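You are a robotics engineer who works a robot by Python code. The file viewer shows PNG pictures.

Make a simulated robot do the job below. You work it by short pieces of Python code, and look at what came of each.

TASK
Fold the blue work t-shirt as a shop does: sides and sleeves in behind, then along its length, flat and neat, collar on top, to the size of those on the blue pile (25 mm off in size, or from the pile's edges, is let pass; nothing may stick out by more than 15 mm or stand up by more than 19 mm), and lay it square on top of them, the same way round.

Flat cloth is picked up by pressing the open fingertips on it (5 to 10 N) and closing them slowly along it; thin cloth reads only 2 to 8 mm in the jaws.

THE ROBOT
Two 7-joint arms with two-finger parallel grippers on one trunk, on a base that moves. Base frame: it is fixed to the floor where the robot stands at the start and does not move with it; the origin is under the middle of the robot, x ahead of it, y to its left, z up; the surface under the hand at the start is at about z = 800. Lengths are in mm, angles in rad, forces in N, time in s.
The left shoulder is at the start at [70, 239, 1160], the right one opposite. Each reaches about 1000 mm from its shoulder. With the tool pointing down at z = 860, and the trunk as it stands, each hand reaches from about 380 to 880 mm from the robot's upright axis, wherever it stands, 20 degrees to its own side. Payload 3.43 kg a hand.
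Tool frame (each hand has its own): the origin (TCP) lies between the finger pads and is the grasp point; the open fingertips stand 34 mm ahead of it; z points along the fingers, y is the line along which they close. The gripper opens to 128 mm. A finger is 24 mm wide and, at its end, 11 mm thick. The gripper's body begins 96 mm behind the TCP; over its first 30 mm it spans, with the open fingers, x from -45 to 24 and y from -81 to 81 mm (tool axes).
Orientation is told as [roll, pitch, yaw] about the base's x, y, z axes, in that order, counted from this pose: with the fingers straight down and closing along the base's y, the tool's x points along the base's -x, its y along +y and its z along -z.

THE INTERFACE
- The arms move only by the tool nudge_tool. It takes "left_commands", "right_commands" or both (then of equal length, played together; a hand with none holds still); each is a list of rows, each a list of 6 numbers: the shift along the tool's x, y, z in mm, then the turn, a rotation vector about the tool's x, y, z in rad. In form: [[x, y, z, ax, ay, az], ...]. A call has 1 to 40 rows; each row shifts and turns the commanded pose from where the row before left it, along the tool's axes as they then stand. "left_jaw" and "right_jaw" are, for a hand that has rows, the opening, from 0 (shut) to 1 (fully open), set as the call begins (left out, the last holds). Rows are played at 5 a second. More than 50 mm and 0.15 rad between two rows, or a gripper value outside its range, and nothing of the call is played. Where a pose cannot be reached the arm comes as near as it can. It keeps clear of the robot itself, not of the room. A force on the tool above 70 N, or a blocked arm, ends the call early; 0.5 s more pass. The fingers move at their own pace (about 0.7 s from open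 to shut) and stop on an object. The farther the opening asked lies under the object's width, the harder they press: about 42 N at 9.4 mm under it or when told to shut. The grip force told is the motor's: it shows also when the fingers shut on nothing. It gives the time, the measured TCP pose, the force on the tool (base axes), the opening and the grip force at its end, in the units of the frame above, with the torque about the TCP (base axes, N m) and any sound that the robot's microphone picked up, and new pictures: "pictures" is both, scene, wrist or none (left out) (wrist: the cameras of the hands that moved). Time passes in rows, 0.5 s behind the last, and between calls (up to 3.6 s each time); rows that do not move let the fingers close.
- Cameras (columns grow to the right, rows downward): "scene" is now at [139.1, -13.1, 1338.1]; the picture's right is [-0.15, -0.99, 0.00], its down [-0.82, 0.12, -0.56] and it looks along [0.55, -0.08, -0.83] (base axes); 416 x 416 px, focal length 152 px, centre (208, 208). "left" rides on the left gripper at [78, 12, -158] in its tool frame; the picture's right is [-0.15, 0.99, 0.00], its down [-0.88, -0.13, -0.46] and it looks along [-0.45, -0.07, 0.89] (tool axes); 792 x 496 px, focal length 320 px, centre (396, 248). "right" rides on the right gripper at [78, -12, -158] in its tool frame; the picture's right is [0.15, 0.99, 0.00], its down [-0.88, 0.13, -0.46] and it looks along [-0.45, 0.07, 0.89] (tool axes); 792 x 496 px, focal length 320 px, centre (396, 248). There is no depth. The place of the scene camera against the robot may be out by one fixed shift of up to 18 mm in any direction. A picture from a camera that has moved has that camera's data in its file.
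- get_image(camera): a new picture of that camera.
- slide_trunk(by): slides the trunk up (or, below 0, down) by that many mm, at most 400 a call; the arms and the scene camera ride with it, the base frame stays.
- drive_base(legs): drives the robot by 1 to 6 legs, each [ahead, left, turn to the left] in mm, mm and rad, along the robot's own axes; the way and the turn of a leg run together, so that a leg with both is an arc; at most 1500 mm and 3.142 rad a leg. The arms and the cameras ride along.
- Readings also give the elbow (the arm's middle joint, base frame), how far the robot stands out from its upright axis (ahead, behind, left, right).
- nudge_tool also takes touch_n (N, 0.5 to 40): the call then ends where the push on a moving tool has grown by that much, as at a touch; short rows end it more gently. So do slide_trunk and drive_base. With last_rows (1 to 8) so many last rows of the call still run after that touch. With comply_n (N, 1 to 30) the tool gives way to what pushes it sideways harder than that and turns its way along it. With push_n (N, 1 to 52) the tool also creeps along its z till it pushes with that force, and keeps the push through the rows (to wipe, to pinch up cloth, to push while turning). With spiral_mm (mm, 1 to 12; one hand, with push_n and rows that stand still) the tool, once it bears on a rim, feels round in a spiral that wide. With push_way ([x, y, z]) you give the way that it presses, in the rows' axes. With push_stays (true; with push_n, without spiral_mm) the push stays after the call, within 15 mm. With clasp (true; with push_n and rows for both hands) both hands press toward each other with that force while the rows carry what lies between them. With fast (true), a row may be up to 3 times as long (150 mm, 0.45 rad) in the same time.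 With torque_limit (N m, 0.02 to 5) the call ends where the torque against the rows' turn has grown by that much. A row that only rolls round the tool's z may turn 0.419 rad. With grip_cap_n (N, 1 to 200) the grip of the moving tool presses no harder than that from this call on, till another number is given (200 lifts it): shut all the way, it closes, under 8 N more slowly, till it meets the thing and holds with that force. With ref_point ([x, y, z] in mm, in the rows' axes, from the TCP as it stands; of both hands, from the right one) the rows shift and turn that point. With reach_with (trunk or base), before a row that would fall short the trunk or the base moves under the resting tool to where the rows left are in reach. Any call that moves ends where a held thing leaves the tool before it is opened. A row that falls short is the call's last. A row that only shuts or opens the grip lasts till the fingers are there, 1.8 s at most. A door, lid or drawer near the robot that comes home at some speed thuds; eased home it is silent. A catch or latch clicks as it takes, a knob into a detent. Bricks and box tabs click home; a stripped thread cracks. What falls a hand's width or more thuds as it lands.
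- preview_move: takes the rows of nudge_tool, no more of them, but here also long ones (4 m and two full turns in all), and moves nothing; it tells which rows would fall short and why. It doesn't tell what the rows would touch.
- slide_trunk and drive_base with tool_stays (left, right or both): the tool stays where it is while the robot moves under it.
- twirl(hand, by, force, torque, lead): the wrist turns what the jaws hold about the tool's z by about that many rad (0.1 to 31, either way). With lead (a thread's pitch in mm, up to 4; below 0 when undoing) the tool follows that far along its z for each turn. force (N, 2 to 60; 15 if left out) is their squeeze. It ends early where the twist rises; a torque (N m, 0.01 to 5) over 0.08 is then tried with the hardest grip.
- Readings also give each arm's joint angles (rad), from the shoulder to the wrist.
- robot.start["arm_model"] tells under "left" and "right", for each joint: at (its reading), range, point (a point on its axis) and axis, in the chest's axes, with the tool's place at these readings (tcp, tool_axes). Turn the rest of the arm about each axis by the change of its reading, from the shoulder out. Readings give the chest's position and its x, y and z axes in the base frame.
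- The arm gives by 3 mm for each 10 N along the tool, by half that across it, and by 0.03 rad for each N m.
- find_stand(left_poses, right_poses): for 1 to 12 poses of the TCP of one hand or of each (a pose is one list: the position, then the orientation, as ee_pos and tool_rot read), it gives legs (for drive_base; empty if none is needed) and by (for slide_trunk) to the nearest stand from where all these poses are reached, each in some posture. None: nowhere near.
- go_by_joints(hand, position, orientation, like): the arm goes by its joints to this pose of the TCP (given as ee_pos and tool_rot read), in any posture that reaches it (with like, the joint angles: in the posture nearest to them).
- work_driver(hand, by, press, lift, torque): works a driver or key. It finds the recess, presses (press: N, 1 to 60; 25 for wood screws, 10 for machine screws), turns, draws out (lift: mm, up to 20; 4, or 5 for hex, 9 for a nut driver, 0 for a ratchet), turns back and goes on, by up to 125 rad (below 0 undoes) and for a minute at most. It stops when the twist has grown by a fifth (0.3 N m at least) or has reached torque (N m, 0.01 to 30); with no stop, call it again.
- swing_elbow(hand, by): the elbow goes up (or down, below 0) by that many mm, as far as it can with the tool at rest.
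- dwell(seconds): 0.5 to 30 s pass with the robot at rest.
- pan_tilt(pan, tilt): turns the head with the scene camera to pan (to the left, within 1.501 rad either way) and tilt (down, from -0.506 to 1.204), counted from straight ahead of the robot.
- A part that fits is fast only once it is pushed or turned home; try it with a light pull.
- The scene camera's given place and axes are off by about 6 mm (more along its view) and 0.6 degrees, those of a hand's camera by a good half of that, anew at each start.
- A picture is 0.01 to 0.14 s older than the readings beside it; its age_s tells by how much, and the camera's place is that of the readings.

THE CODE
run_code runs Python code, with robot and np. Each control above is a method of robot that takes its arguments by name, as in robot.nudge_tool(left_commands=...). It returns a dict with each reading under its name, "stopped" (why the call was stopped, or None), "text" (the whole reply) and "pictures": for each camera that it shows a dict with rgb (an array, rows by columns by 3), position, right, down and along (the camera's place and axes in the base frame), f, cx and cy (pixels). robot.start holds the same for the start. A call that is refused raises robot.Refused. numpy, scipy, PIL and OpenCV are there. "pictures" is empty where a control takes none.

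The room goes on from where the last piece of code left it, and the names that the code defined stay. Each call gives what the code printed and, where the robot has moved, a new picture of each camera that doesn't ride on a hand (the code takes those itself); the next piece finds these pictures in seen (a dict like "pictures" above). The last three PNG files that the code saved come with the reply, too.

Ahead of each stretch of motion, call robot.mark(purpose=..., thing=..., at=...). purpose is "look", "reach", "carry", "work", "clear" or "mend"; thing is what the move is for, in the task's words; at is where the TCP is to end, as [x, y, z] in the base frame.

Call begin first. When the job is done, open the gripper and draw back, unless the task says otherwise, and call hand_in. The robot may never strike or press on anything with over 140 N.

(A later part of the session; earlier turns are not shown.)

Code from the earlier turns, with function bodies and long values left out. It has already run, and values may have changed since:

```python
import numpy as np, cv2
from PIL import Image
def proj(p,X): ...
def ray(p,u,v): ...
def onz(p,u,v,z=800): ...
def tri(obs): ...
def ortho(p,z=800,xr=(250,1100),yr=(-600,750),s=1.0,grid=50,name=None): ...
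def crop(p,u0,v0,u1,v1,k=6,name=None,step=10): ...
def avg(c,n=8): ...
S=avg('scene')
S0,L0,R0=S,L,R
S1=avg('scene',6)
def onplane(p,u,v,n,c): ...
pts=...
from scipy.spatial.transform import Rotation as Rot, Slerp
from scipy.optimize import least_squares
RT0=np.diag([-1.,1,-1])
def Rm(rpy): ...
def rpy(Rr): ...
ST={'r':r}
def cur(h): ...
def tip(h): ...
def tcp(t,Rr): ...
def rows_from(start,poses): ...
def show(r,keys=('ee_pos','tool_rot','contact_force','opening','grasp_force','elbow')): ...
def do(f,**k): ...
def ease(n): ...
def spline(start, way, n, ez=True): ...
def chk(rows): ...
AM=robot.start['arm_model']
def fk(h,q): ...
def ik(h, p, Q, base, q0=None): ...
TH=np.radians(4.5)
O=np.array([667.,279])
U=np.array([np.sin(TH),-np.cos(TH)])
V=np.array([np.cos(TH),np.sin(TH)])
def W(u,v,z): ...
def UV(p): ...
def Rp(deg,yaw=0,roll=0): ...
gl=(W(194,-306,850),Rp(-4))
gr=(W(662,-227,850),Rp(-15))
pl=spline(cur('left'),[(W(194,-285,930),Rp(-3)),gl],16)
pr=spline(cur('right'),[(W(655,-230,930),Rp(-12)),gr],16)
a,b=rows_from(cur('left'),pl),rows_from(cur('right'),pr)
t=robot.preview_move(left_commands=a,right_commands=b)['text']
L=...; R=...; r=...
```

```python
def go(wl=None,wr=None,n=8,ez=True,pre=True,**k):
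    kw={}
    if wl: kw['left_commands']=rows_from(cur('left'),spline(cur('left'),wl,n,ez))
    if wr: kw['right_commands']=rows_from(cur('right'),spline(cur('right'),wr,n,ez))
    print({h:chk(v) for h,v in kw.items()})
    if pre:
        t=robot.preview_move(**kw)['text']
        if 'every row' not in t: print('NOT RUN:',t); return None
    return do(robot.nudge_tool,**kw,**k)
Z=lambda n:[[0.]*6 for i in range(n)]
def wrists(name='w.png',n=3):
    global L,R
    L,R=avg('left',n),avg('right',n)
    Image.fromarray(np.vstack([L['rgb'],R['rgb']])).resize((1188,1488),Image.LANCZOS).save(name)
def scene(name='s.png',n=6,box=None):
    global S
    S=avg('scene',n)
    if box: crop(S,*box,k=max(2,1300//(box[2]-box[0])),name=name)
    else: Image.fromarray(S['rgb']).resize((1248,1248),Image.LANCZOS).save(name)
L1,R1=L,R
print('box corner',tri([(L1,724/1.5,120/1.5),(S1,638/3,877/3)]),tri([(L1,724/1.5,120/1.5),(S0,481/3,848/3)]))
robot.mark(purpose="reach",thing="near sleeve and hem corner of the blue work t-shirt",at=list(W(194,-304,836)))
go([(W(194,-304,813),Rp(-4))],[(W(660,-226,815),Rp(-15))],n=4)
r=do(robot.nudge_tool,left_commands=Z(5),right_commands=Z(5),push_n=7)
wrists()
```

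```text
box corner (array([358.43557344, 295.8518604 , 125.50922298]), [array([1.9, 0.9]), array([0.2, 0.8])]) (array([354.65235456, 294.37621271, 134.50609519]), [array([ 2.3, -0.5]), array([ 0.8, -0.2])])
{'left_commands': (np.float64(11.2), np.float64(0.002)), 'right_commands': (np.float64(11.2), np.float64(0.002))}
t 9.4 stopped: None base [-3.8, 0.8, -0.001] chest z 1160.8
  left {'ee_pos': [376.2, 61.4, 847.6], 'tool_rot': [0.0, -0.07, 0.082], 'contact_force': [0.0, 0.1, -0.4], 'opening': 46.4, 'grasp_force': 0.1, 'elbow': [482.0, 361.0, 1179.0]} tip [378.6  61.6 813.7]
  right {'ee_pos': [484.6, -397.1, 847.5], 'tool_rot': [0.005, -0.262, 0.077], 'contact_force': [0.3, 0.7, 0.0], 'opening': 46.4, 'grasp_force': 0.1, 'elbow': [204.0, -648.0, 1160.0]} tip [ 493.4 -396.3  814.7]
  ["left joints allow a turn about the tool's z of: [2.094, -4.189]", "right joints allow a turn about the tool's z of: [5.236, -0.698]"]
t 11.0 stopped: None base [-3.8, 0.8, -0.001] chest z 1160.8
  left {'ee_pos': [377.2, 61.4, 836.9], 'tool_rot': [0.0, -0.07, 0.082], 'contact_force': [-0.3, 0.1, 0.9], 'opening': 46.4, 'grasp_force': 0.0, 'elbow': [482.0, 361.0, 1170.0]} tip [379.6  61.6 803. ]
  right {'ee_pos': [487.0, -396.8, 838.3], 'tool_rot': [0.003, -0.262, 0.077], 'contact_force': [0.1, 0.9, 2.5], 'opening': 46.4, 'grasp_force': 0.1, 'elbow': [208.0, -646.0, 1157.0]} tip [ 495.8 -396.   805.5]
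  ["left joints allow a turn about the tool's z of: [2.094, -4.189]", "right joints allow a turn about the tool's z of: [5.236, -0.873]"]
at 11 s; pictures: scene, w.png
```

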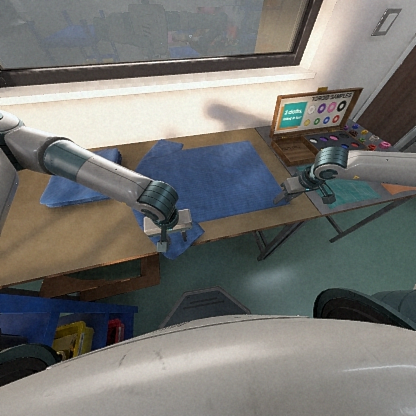

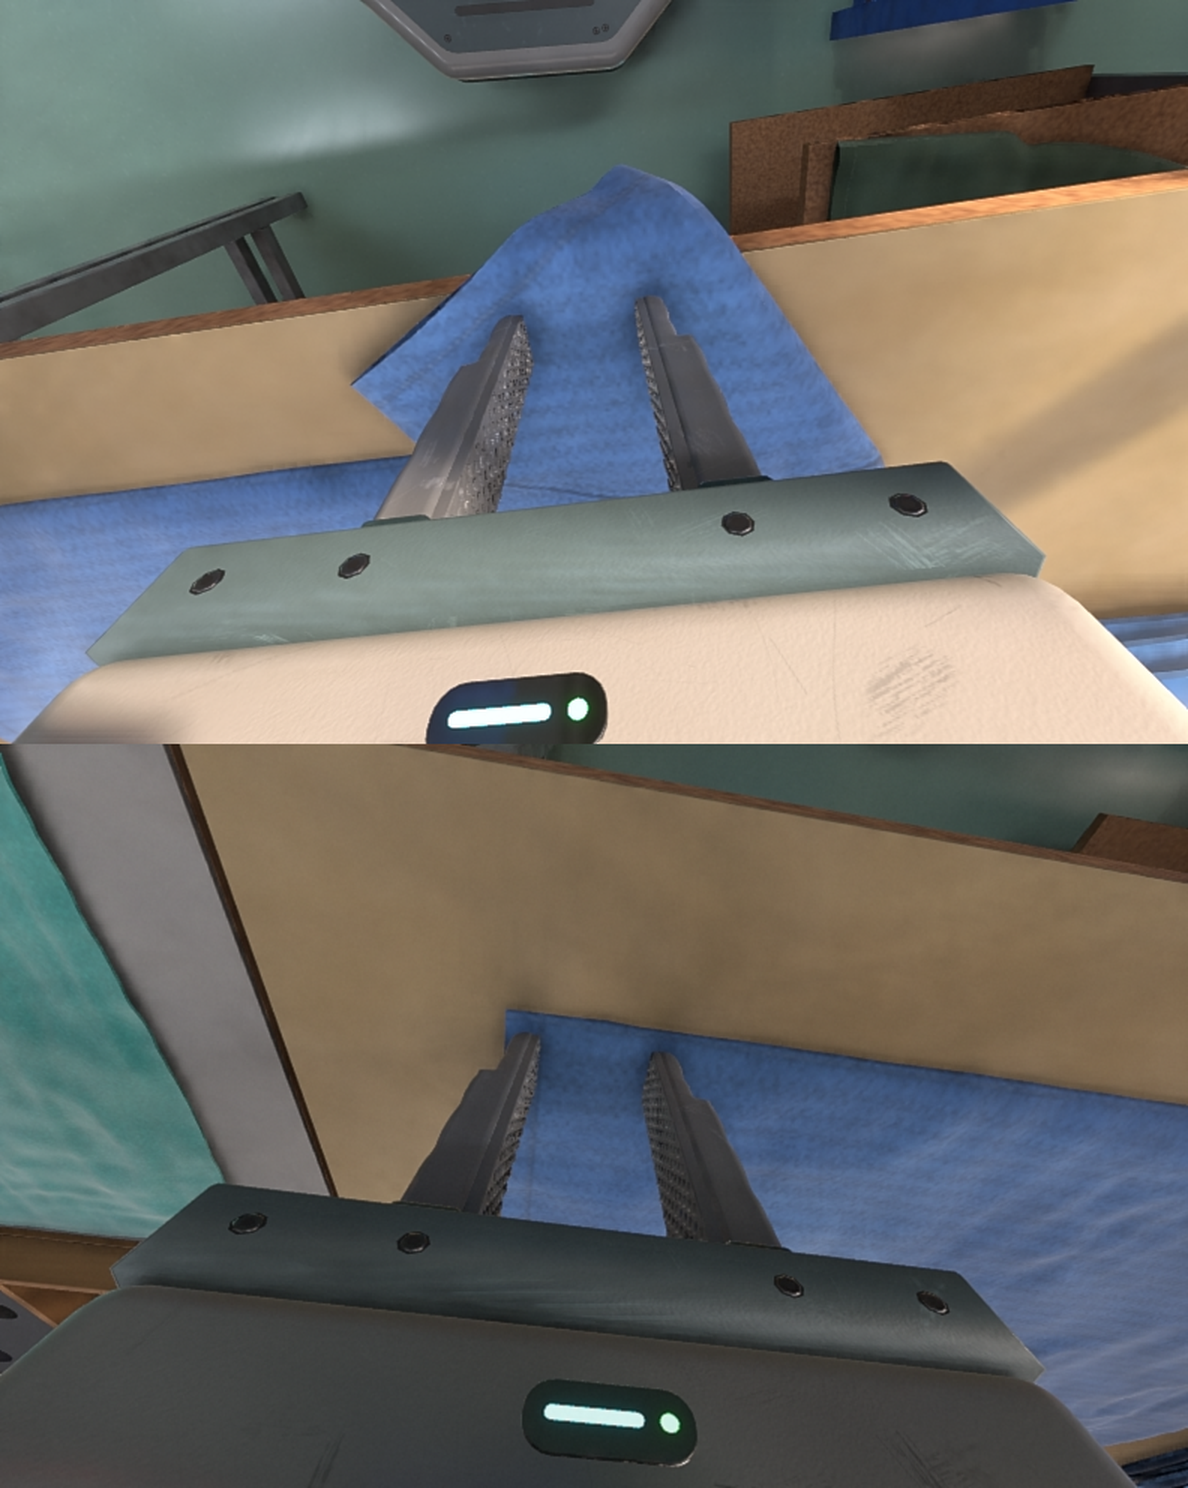

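```python
r=do(robot.nudge_tool,left_commands=Z(3),right_commands=Z(3),push_n=7)
if min(r['left_contact_force'][2],r['right_contact_force'][2])>4:
    a=Z(7);b=Z(7)
    for i in range(3): b[i][1]=3.0; a[i][1]=-1.0
    r=do(robot.nudge_tool,left_commands=a,right_commands=b,push_n=7,left_jaw=0,right_jaw=0,grip_cap_n=40)
wrists()
```

```text
t 11.9 stopped: None base [-3.8, 0.8, -0.001] chest z 1160.9
  left {'ee_pos': [376.9, 61.4, 836.3], 'tool_rot': [0.0, -0.07, 0.082], 'contact_force': [0.4, -0.3, 6.3], 'opening': 46.4, 'grasp_force': 0.0, 'elbow': [482.0, 361.0, 1169.0]} tip [379.3  61.6 802.4]
  right {'ee_pos': [487.4, -396.8, 837.9], 'tool_rot': [0.002, -0.262, 0.077], 'contact_force': [-0.6, 0.5, 5.8], 'opening': 46.4, 'grasp_force': 0.0, 'elbow': [209.0, -646.0, 1157.0]} tip [ 496.2 -396.1  805.1]
  ["left joints allow a turn about the tool's z of: [2.094, -4.189]", "right joints allow a turn about the tool's z of: [5.236, -0.873]"]
t 13.7 stopped: None base [-3.8, 0.8, -0.001] chest z 1160.7
  left {'ee_pos': [377.8, 58.4, 836.3], 'tool_rot': [0.0, -0.072, 0.084], 'contact_force': [0.2, -0.2, 6.3], 'opening': 3.4, 'grasp_force': 42.1, 'elbow': [483.0, 358.0, 1168.0]} tip [380.2  58.6 802.4]
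  right {'ee_pos': [487.3, -387.8, 838.0], 'tool_rot': [-0.002, -0.263, 0.077], 'contact_force': [0.6, -0.3, 6.0], 'opening': 4.8, 'grasp_force': 10.7, 'elbow': [216.0, -643.0, 1157.0]} tip [ 496.1 -387.2  805.2]
  ["left joints allow a turn about the tool's z of: [2.094, -4.189]", "right joints allow a turn about the tool's z of: [5.236, -0.873]"]
at 14 s; pictures: scene, w.png
```

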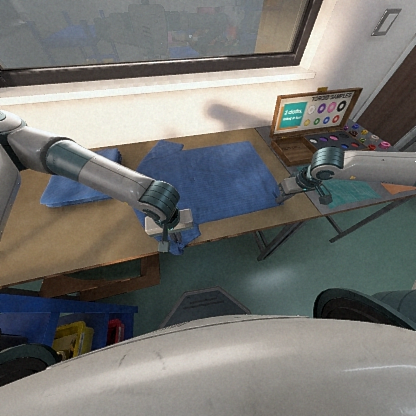

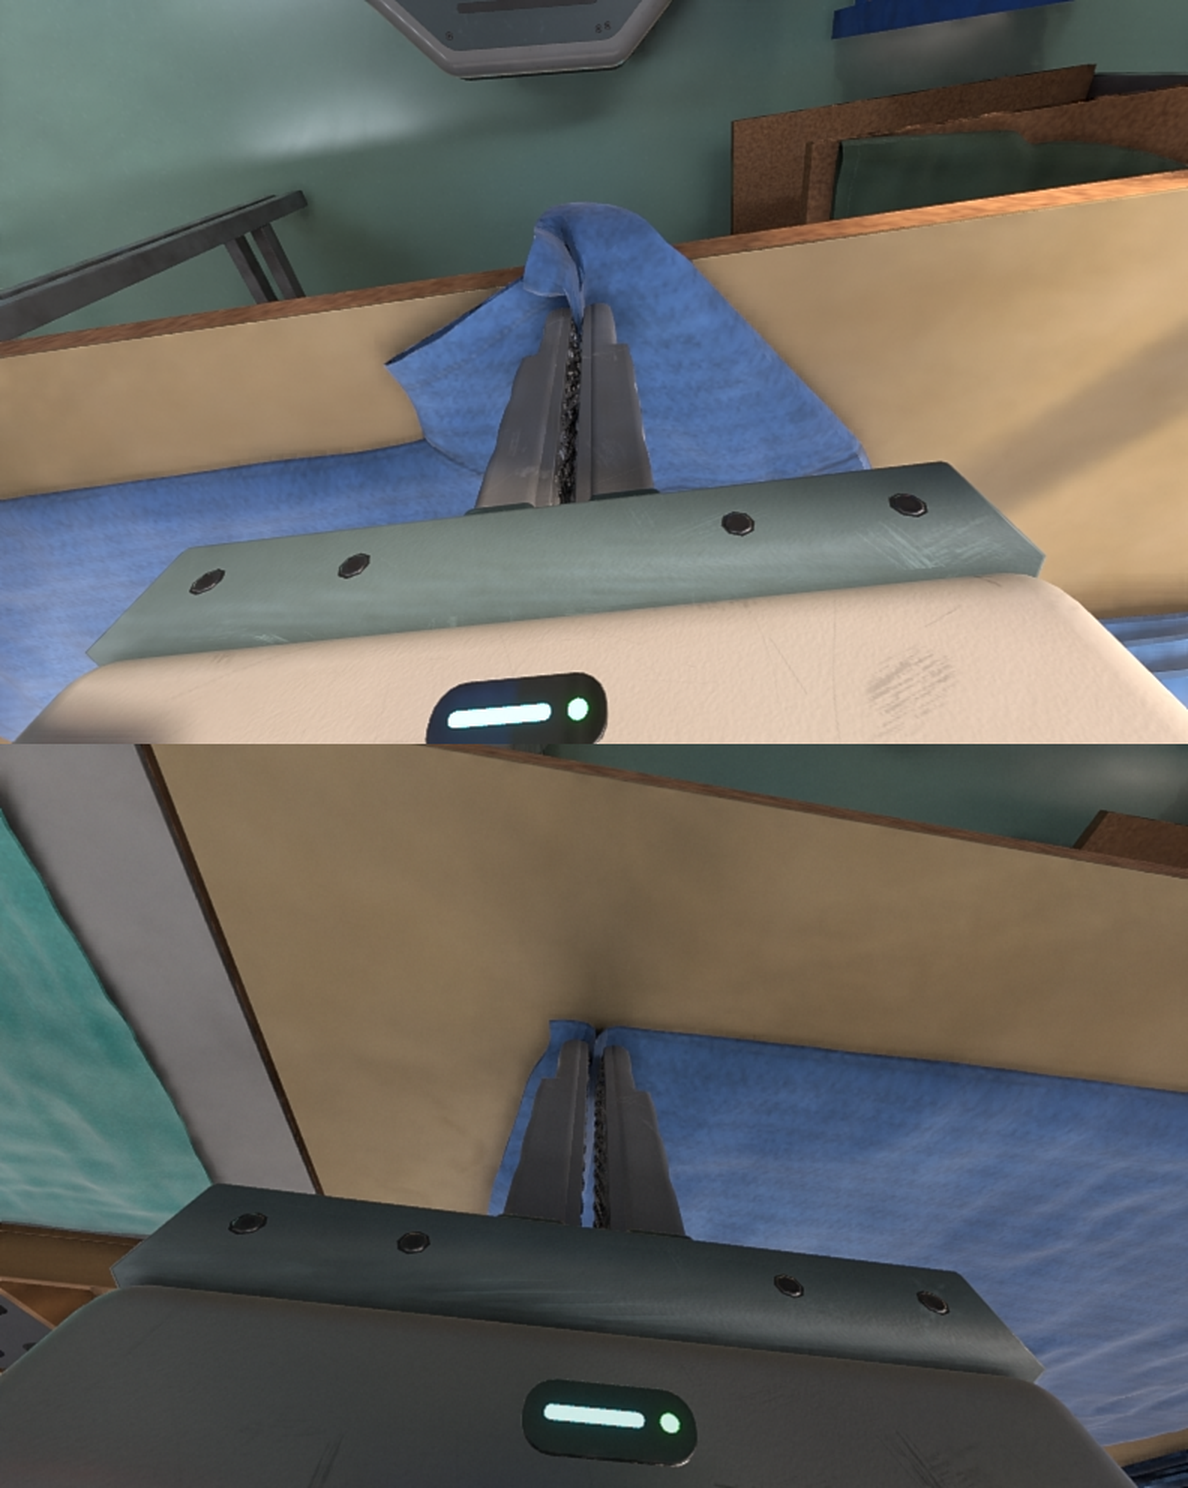

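```python
print(UV(tip('left')),UV(tip('right')))
def arc(u,v0,vf,h,p0,p1,ph0,ph1,n,v1=None,z0=803,z1=None,u1=None):
    out=[]
    v1=2*vf-v0 if v1 is None else v1; z1=z0 if z1 is None else z1; u1=u if u1 is None else u1
    for t in np.arange(1,n+1)/n:
        ph=np.radians(ph0+(ph1-ph0)*t); c=np.cos(ph)
        v=vf+(v0-vf)*c if c>=0 else vf+(v1-vf)*(-c)
        zb=z0 if c>=0 else z1
        out.append((W(u+(u1-u)*t,v,zb+(z0+h-zb)*np.sin(ph)),Rp(p0+(p1-p0)*t)))
    return out
robot.mark(purpose="work",thing="near side and sleeve of the blue work t-shirt",at=list(W(197,-142,960)))
r=go(arc(197,-303,-142,125,-4,15,0,90,6),arc(652,-223,-142,58,-15,10,0,90,6,z0=805,u1=656),n=12)
wrists();scene(box=(100,110,330,280))
```

```text
[ 197.21623842 -303.17072042] [ 650.72698933 -222.62343171]
{'left_commands': (np.float64(25.4), np.float64(0.036)), 'right_commands': (np.float64(13.7), np.float64(0.047))}
t 16.7 stopped: None base [-3.8, 0.8, -0.001] chest z 1159.3
  left {'ee_pos': [548.7, 72.0, 958.6], 'tool_rot': [0.004, 0.26, 0.077], 'contact_force': [-0.8, -0.6, 0.8], 'opening': 3.4, 'grasp_force': 41.9, 'elbow': [469.0, 386.0, 1220.0]} tip [540.   71.5 925.7]
  right {'ee_pos': [582.4, -385.5, 894.1], 'tool_rot': [0.003, 0.167, 0.078], 'contact_force': [-0.1, 0.4, 0.4], 'opening': 4.6, 'grasp_force': 10.2, 'elbow': [342.0, -571.0, 1188.0]} tip [ 576.8 -385.8  860.6]
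  ["left joints allow a turn about the tool's z of: [1.222, -5.236]", "right joints allow a turn about the tool's z of: [5.585, -0.349]"]
at 17 s; pictures: scene, w.png, s.png
```

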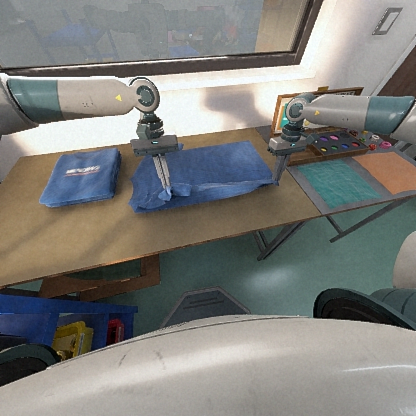

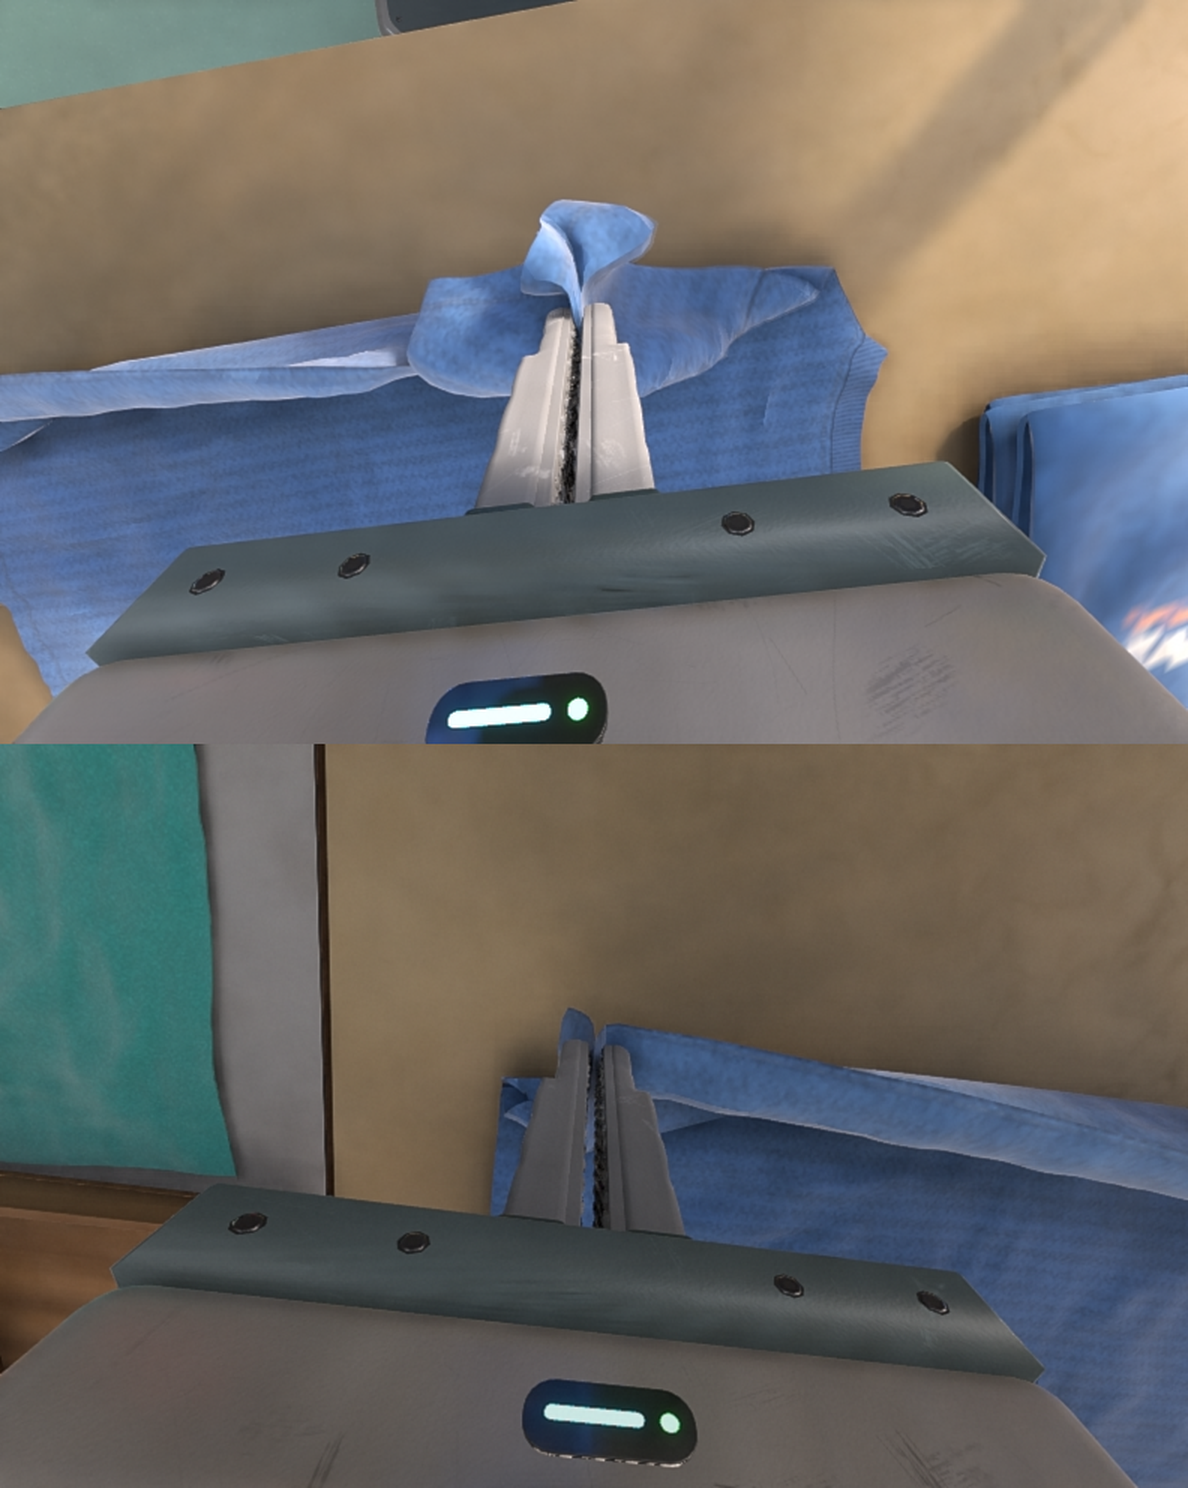

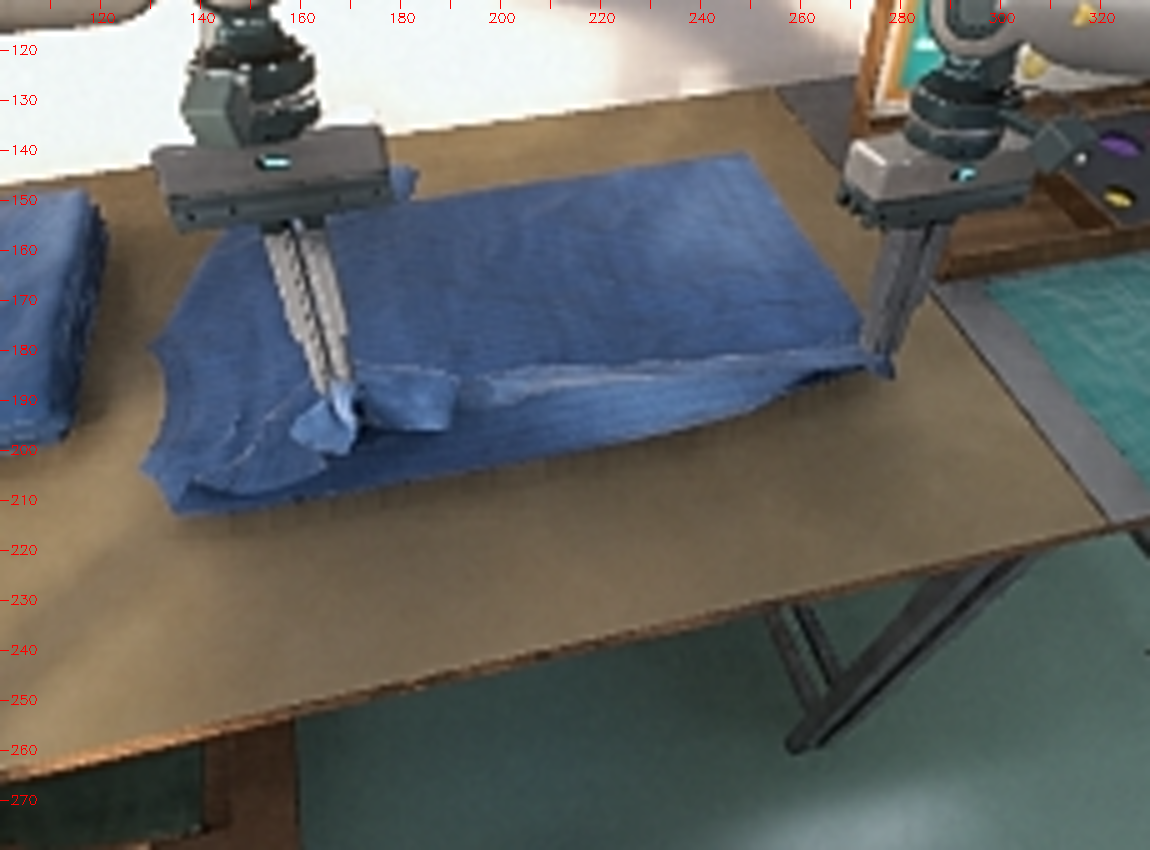

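```python
def orthoUV(p,z=803,ur=(-100,760),vr=(-300,420),s=1.5,grid=50,name=None,marks=()):
    us=np.arange(ur[0],ur[1],1/s); vs=np.arange(vr[1],vr[0],-1/s)
    Uu,Vv=np.meshgrid(us,vs)
    XY=O+Uu[...,None]*U+Vv[...,None]*V
    uv,d=proj(p,np.concatenate([XY,np.full(Uu.shape+(1,),z)],-1)); uv[d<=0]=-10
    im=np.ascontiguousarray(cv2.remap(p['rgb'],(uv[...,0]-0.5).astype(np.float32),(uv[...,1]-0.5).astype(np.float32),cv2.INTER_CUBIC))
    ov=im.copy()
    gu=range(int(np.ceil(ur[0]/grid))*grid,int(ur[1]),grid); gv=range(int(np.ceil(vr[0]/grid))*grid,int(vr[1]),grid)
    for u in gu: c=int(round((u-ur[0])*s)); cv2.line(ov,(c,0),(c,im.shape[0]),(255,255,0) if u%100==0 else (255,255,255),1)
    for v in gv: c=int(round((vr[1]-v)*s)); cv2.line(ov,(0,c),(im.shape[1],c),(255,255,0) if v%100==0 else (255,255,255),1)
    im=cv2.addWeighted(ov,0.25,im,0.75,0)
    for u in gu: cv2.putText(im,str(u),(int((u-ur[0])*s)+2,12),0,0.45,(255,0,0),1)
    for v in gv: cv2.putText(im,str(v),(2,int((vr[1]-v)*s)-2),0,0.45,(255,0,0),1)
    for u,v in marks: cv2.drawMarker(im,(int((u-ur[0])*s),int((vr[1]-v)*s)),(255,0,0),cv2.MARKER_CROSS,12,1)
    if name: Image.fromarray(im).save(name)
    return im
Image.fromarray(np.vstack([orthoUV(L,vr=(-250,100),s=1.7),orthoUV(R,vr=(-250,100),s=1.7)])).save('a.png')
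orthoUV(S,name='b.png')
orthoUV(S0,name='c.png')
for pe in (25,30,35,40):
    wl=arc(197,-303,-142,125,15,pe,90,180,6,v1=5,z1=822);wr=arc(656,-223,-142,58,10,pe,90,180,6,v1=-70,z1=820)
    print(pe,robot.preview_move(left_commands=rows_from(cur('left'),spline(cur('left'),wl,12)),right_commands=rows_from(cur('right'),spline(cur('right'),wr,12)))['text'])
print(ST['r']['left_joint angles'],ST['r']['right_joint angles'])
```

```text
25 every row is in reach
30 left hand would fall short: row 12 (row 12: the arm is stretched; short by 8.0 mm and 0.017 rad; the last pose is in reach with the trunk moved by -50.0 mm; with reach_with the robot looks for a place from which the rows are in reach)
35 left hand would fall short: row 10, 11, 12 (row 10: the arm is stretched; short by 9.0 mm and 0.017 rad; no clear posture reaches the last pose from here; it does with the base 100.0 mm ahead and 0.0 to the left; it does with the tool turned by [0.035, -0.524, 0.0] rad about the base axes; with reach_with the robot looks for a place from which the rows are in reach)
right hand would fall short: row 12 (row 12: joint 6, 7 at its end (1 is at the shoulder); short by 4.0 mm and 0.017 rad; another posture of the arm reaches the last pose; with reach_with the robot looks for a place from which the rows are in reach)
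40 left hand would fall short: row 9, 10, 11, 12 (row 9: joint 6 at its end (1 is at the shoulder); short by 8.0 mm and 0.017 rad; no clear posture reaches the last pose from here; it does with the base 100.0 mm ahead and 0.0 to the left and the trunk moved by -150.0; it does with the tool turned by [0.035, -0.524, 0.0] rad about the base axes; with reach_with the robot looks for a place from which the rows are in reach)
right hand would fall short: row 10, 11, 12 (row 10: joint 6, 7 at its end (1 is at the shoulder); short by 7.0 mm and 0.035 rad; the last pose is in reach with the trunk moved by -50.0 mm; with reach_with the robot looks for a place from which the rows are in reach)
[1.731, 0.422, -1.723, 1.696, -1.187, 1.532, -1.827] [1.707, 0.955, -1.855, 1.67, -1.412, 1.524, -2.531]
at 17 s; pictures: scene, a.png, b.png, c.png
```

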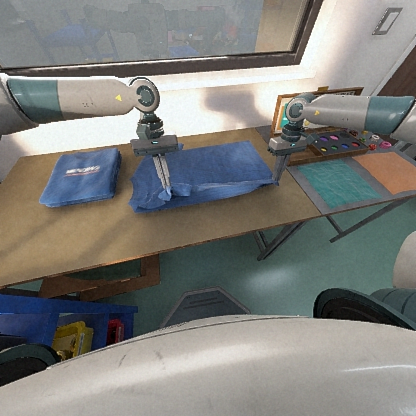

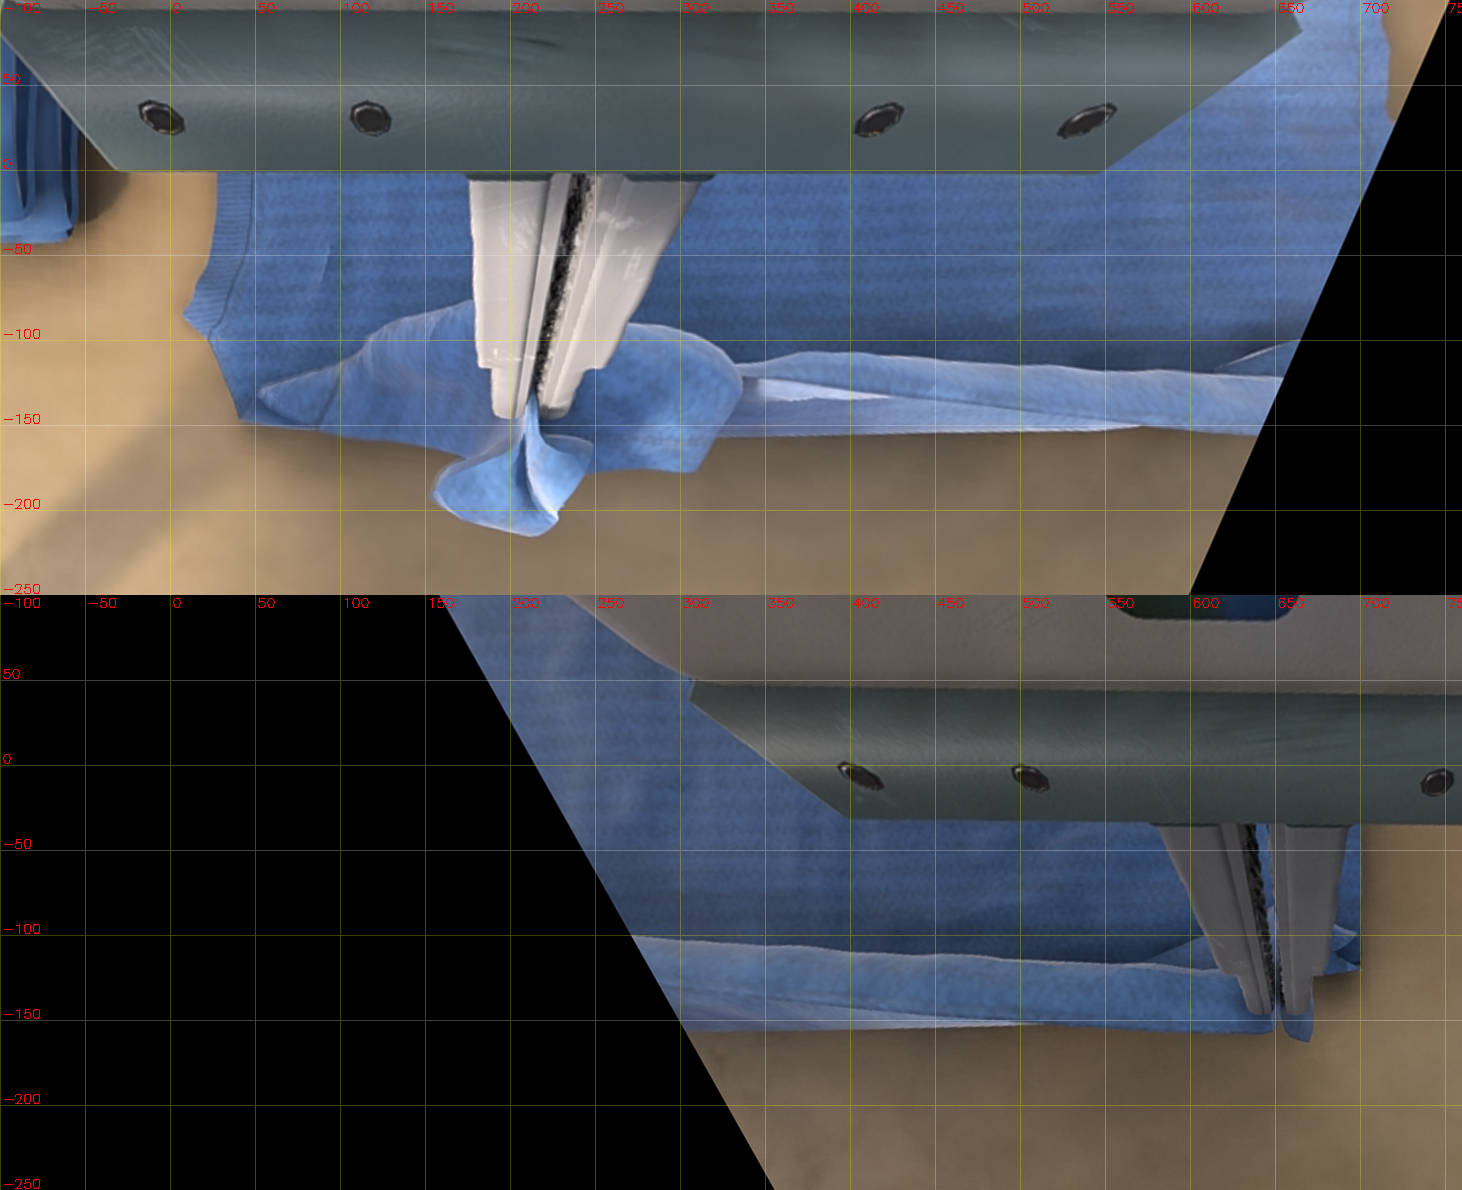

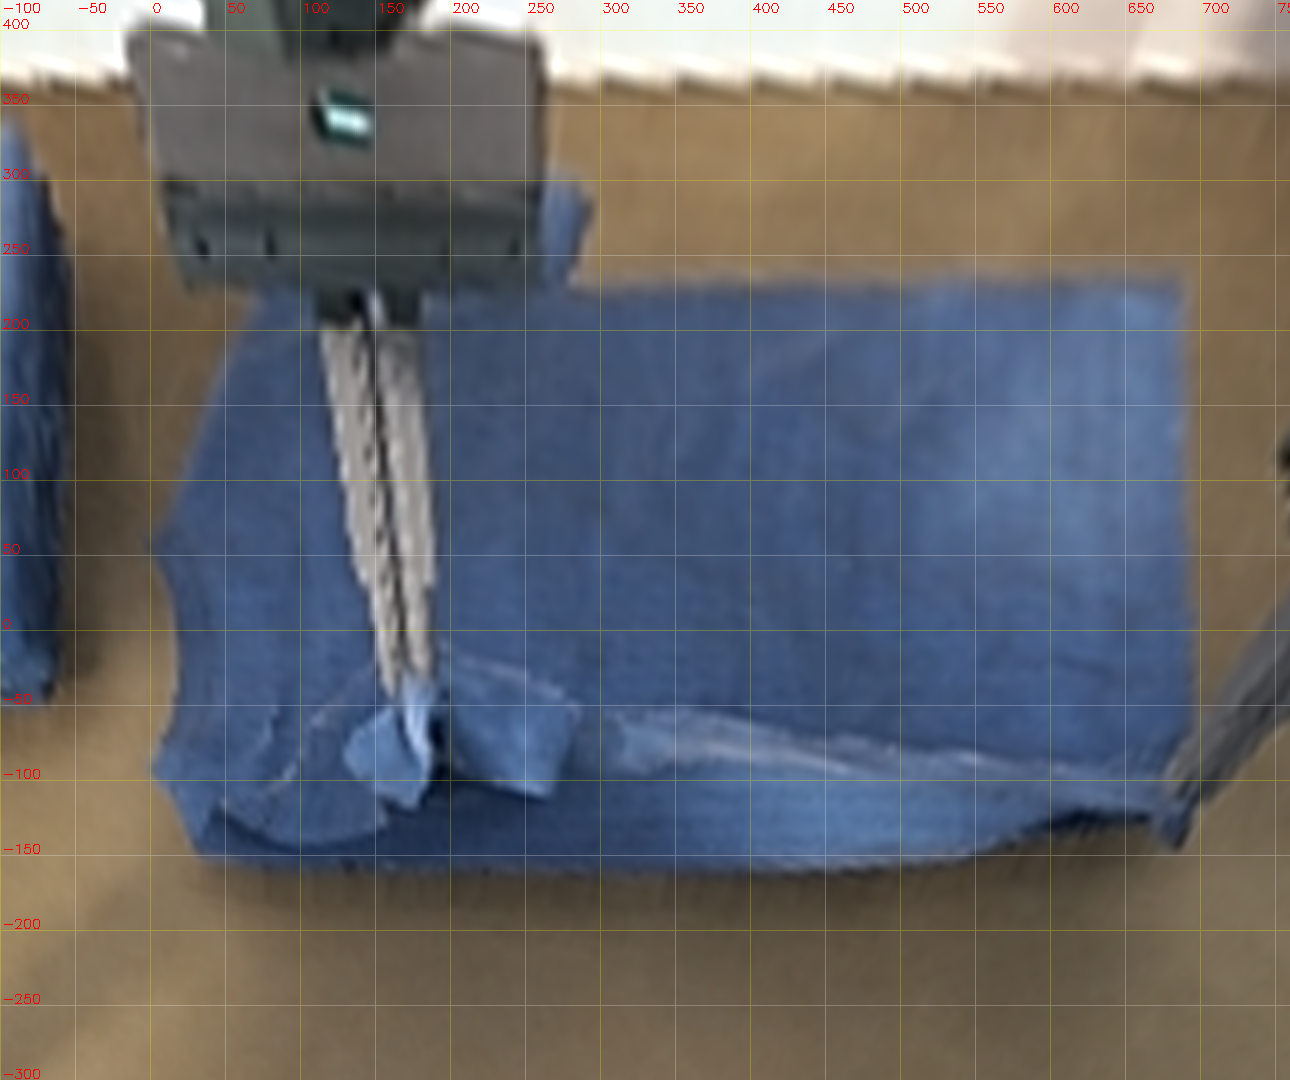

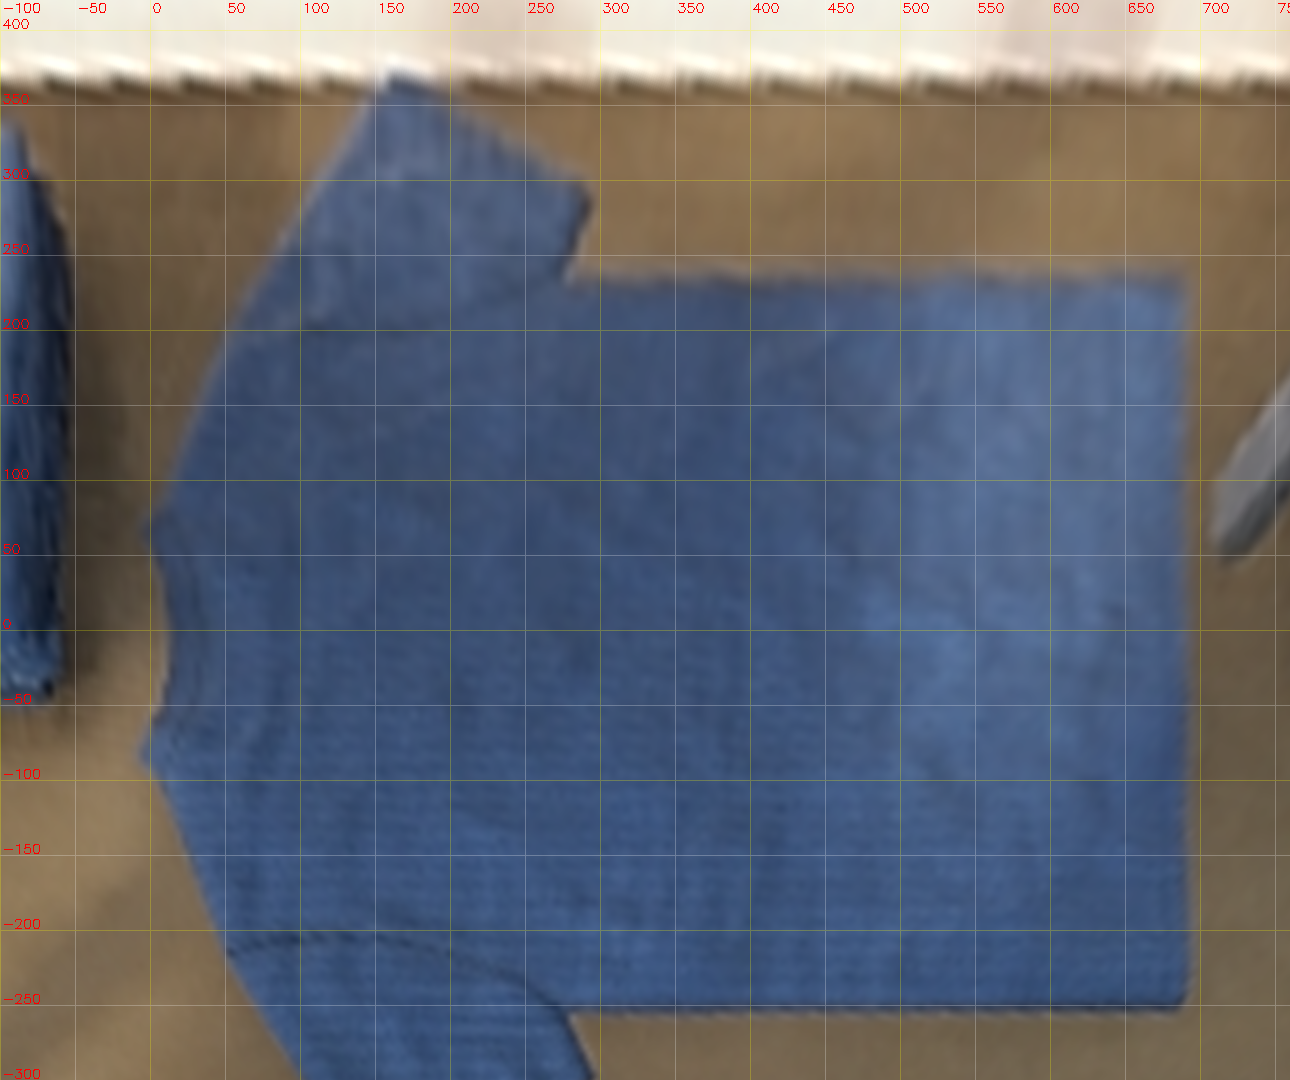

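```python
print('leg foot',tri([(L1,315/1.5,197/1.5),(S0,778/3,777/3)]))
print('leg foot z0',onz(L1,315/1.5,205/1.5,0),onz(S0,778/3,779/3,0),onz(S1,968/3,1235/3,0))
print('leg top?',onplane(L1,0,305/1.5,[0,1,0],-450))
for uv in [(365,0),(390,25),(465,83),(615,72),(668,0)]: print('base',onz(L1,uv[0]/1.5,uv[1]/1.5,175).round())
# wall and sill: from scene views S0 and S1 (line-plane intersection)
def planeof(p,a,b):
    n=np.cross(ray(p,*a),ray(p,*b));n/=np.linalg.norm(n);return n,n@p['position']
# sill front lower edge in S0
for nm,(u,v) in {'sill low':(450,275),'sill top':(450,250),'frame low':(450,228)}.items():
    d=ray(S0,u/3,v/3)
    for vv in (385,400,420,450):
        print(nm,vv,onplane(S0,u/3,v/3,np.r_[V,0],V@O+vv).round(),end=' | ')
    print()
# room corner from S1
for vv in (385,400,420,450,500): print(vv,onplane(S1,680/3,450/3,np.r_[V,0],V@O+vv).round())
for base in [(-4,0,0,1160),(120,-100,0.0,1160),(170,-110,0.078,1160),(170,-110,0.078,1100),(170,-110,0.078,1230)]:
    for h,u,v1 in(('left',197,5),('right',656,-70)):
        q=ST['r'][h+'_joint angles'];q,e,el=ik(h,*cur(h),base,q);o=[round(e)]
        for pe in (25,35,45,55):
            q,e,el=ik(h,tcp(W(u,v1,822),Rp(pe)),Rp(pe),base,q);o.append((pe,round(e),el.round().tolist()))
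        print(base,h,o,q.round(2))
```

```text
leg foot (array([ 442.90298149, -504.83642772,    5.18626859]), [array([ 0.1, -0.7]), array([ 0. , -0.3])])
leg foot z0 [ 461.26655819 -514.74399975    0.        ] [ 436.50316065 -503.86103179    0.        ] [ 435.11025137 -496.38890294    0.        ]
leg top? [ 412.03966631 -450.          647.83375491]
base [ 162. -242.  175.]
base [ 193. -215.  175.]
base [ 272. -121.  175.]
base [275. 109. 175.]
base [193. 189. 175.]
sill low 385 [1064.  139. 1036.] | sill low 400 [1079.  142. 1031.] | sill low 420 [1099.  145. 1025.] | sill low 450 [1129.  150. 1015.] | 
sill top 385 [1065.  129. 1069.] | sill top 400 [1080.  131. 1064.] | sill top 420 [1100.  135. 1059.] | sill top 450 [1129.  139. 1050.] | 
frame low 385 [1066.  121. 1096.] | frame low 400 [1081.  123. 1092.] | frame low 420 [1100.  126. 1086.] | frame low 450 [1130.  130. 1079.] | 
385 [1008.  858.  801.]
400 [1022.  870.  792.]
420 [1040.  887.  781.]
450 [1069.  911.  763.]
500 [1116.  953.  734.]
(-4, 0, 0, 1160) left [0, (25, 0, [497.0, 230.0, 1121.0]), (35, 22, [487.0, 162.0, 1099.0]), (45, 55, [488.0, 171.0, 1095.0]), (55, 89, [492.0, 190.0, 1102.0])] [ 1.49 -0.07 -2.52  0.32 -0.34  1.96 -2.75]
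(-4, 0, 0, 1160) right [0, (25, 0, [443.0, -451.0, 1144.0]), (35, 14, [460.0, -411.0, 1111.0]), (45, 46, [469.0, -391.0, 1123.0]), (55, 79, [475.0, -376.0, 1130.0])] [ 1.54  0.39 -2.2   0.68 -0.98  1.96 -2.95]
(120, -100, 0.0, 1160) left [0, (25, 0, [577.0, 333.0, 1144.0]), (35, 0, [589.0, 304.0, 1126.0]), (45, 0, [600.0, 268.0, 1103.0]), (55, 0, [616.0, 200.0, 1117.0])] [ 1.51  0.2  -2.23  0.73 -0.63  1.96 -2.66]
(120, -100, 0.0, 1160) right [0, (25, 0, [533.0, -603.0, 1158.0]), (35, 0, [553.0, -573.0, 1144.0]), (45, 0, [571.0, -540.0, 1125.0]), (55, 0, [594.0, -490.0, 1128.0])] [ 1.53  0.42 -2.12  1.02 -0.89  1.96 -2.71]
(170, -110, 0.078, 1160) left [0, (25, 0, [596.0, 350.0, 1145.0]), (35, 0, [608.0, 325.0, 1127.0]), (45, 0, [619.0, 295.0, 1106.0]), (55, 0, [632.0, 255.0, 1097.0])] [ 1.44  0.28 -1.91  0.97 -0.86  1.96 -2.45]
(170, -110, 0.078, 1160) right [0, (25, 0, [574.0, -637.0, 1159.0]), (35, 0, [595.0, -613.0, 1148.0]), (45, 0, [613.0, -588.0, 1132.0]), (55, 0, [629.0, -560.0, 1112.0])] [ 1.46  0.68 -1.91  1.38 -0.97  1.92 -2.45]
(170, -110, 0.078, 1100) left [0, (25, 0, [594.0, 354.0, 1120.0]), (35, 0, [607.0, 331.0, 1102.0]), (45, 0, [619.0, 304.0, 1082.0]), (55, 0, [634.0, 264.0, 1088.0])] [ 1.57  0.3  -1.99  1.06 -0.73  1.96 -2.41]
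(170, -110, 0.078, 1100) right [0, (25, 0, [569.0, -641.0, 1131.0]), (35, 0, [590.0, -619.0, 1121.0]), (45, 0, [609.0, -595.0, 1106.0]), (55, 0, [627.0, -569.0, 1091.0])] [ 1.57  0.71 -1.93  1.44 -0.89  1.96 -2.4 ]
(170, -110, 0.078, 1230) left [0, (25, 0, [597.0, 340.0, 1172.0]), (35, 0, [608.0, 313.0, 1154.0]), (45, 0, [618.0, 278.0, 1132.0]), (55, 0, [627.0, 230.0, 1113.0])] [ 1.31  0.22 -1.86  0.81 -0.99  1.96 -2.54]
(170, -110, 0.078, 1230) right [0, (25, 0, [580.0, -628.0, 1190.0]), (35, 0, [599.0, -603.0, 1177.0]), (45, 0, [617.0, -574.0, 1160.0]), (55, 0, [631.0, -541.0, 1138.0])] [ 1.34  0.63 -1.9   1.26 -1.05  1.87 -2.53]
at 17 s; pictures: none, as the robot has not moved
```

```python
def leg_to(x,y,h):
    bx,by,bh=ST['r']['robot x, y, heading'];dh=h-bh
    a=bh+dh/2;d=np.array([x-bx,y-by]);k=1 if abs(dh)<1e-6 else (dh/2)/np.sin(dh/2)
    return [float(k*(d[0]*np.cos(a)+d[1]*np.sin(a))),float(k*(-d[0]*np.sin(a)+d[1]*np.cos(a))),float(dh)]
robot.mark(purpose="work",thing="near side and sleeve of the blue work t-shirt",at=list(W(197,20,845)))
lg=leg_to(155,-100,0.078);print(lg)
r=do(robot.drive_base,legs=[lg],tool_stays='both')
wrists();print(UV(tip('left')),UV(tip('right')))
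for pe in (40,45,50,55):
    wl=arc(197,-303,-142,125,15,pe,90,180,6,v1=5,z1=822);wr=arc(656,-223,-142,58,10,pe,90,180,6,v1=-70,z1=820)
    print(pe,robot.preview_move(left_commands=rows_from(cur('left'),spline(cur('left'),wl,12)),right_commands=rows_from(cur('right'),spline(cur('right'),wr,12)))['text'])
```

```text
[154.84274495914804, -106.86538085971218, 0.079]
t 21.5 stopped: None base [162.2, -100.8, 0.076] chest z 1158.5
  left {'ee_pos': [549.8, 71.3, 959.0], 'tool_rot': [0.004, 0.264, 0.084], 'contact_force': [-0.7, -0.9, 0.3], 'opening': 3.4, 'grasp_force': 42.6, 'elbow': [542.0, 405.0, 1229.0]} tip [540.9  70.7 926.2]
  right {'ee_pos': [583.2, -385.7, 894.6], 'tool_rot': [0.007, 0.171, 0.079], 'contact_force': [-0.3, 0.0, 0.0], 'opening': 4.6, 'grasp_force': 9.9, 'elbow': [488.0, -690.0, 1188.0]} tip [ 577.4 -385.9  861.1]
[ 197.77676924 -142.00730257] [ 655.8407439  -141.47910753]
40 every row is in reach
45 every row is in reach
50 every row is in reach
55 every row is in reach
at 22 s; pictures: scene, w.png
```

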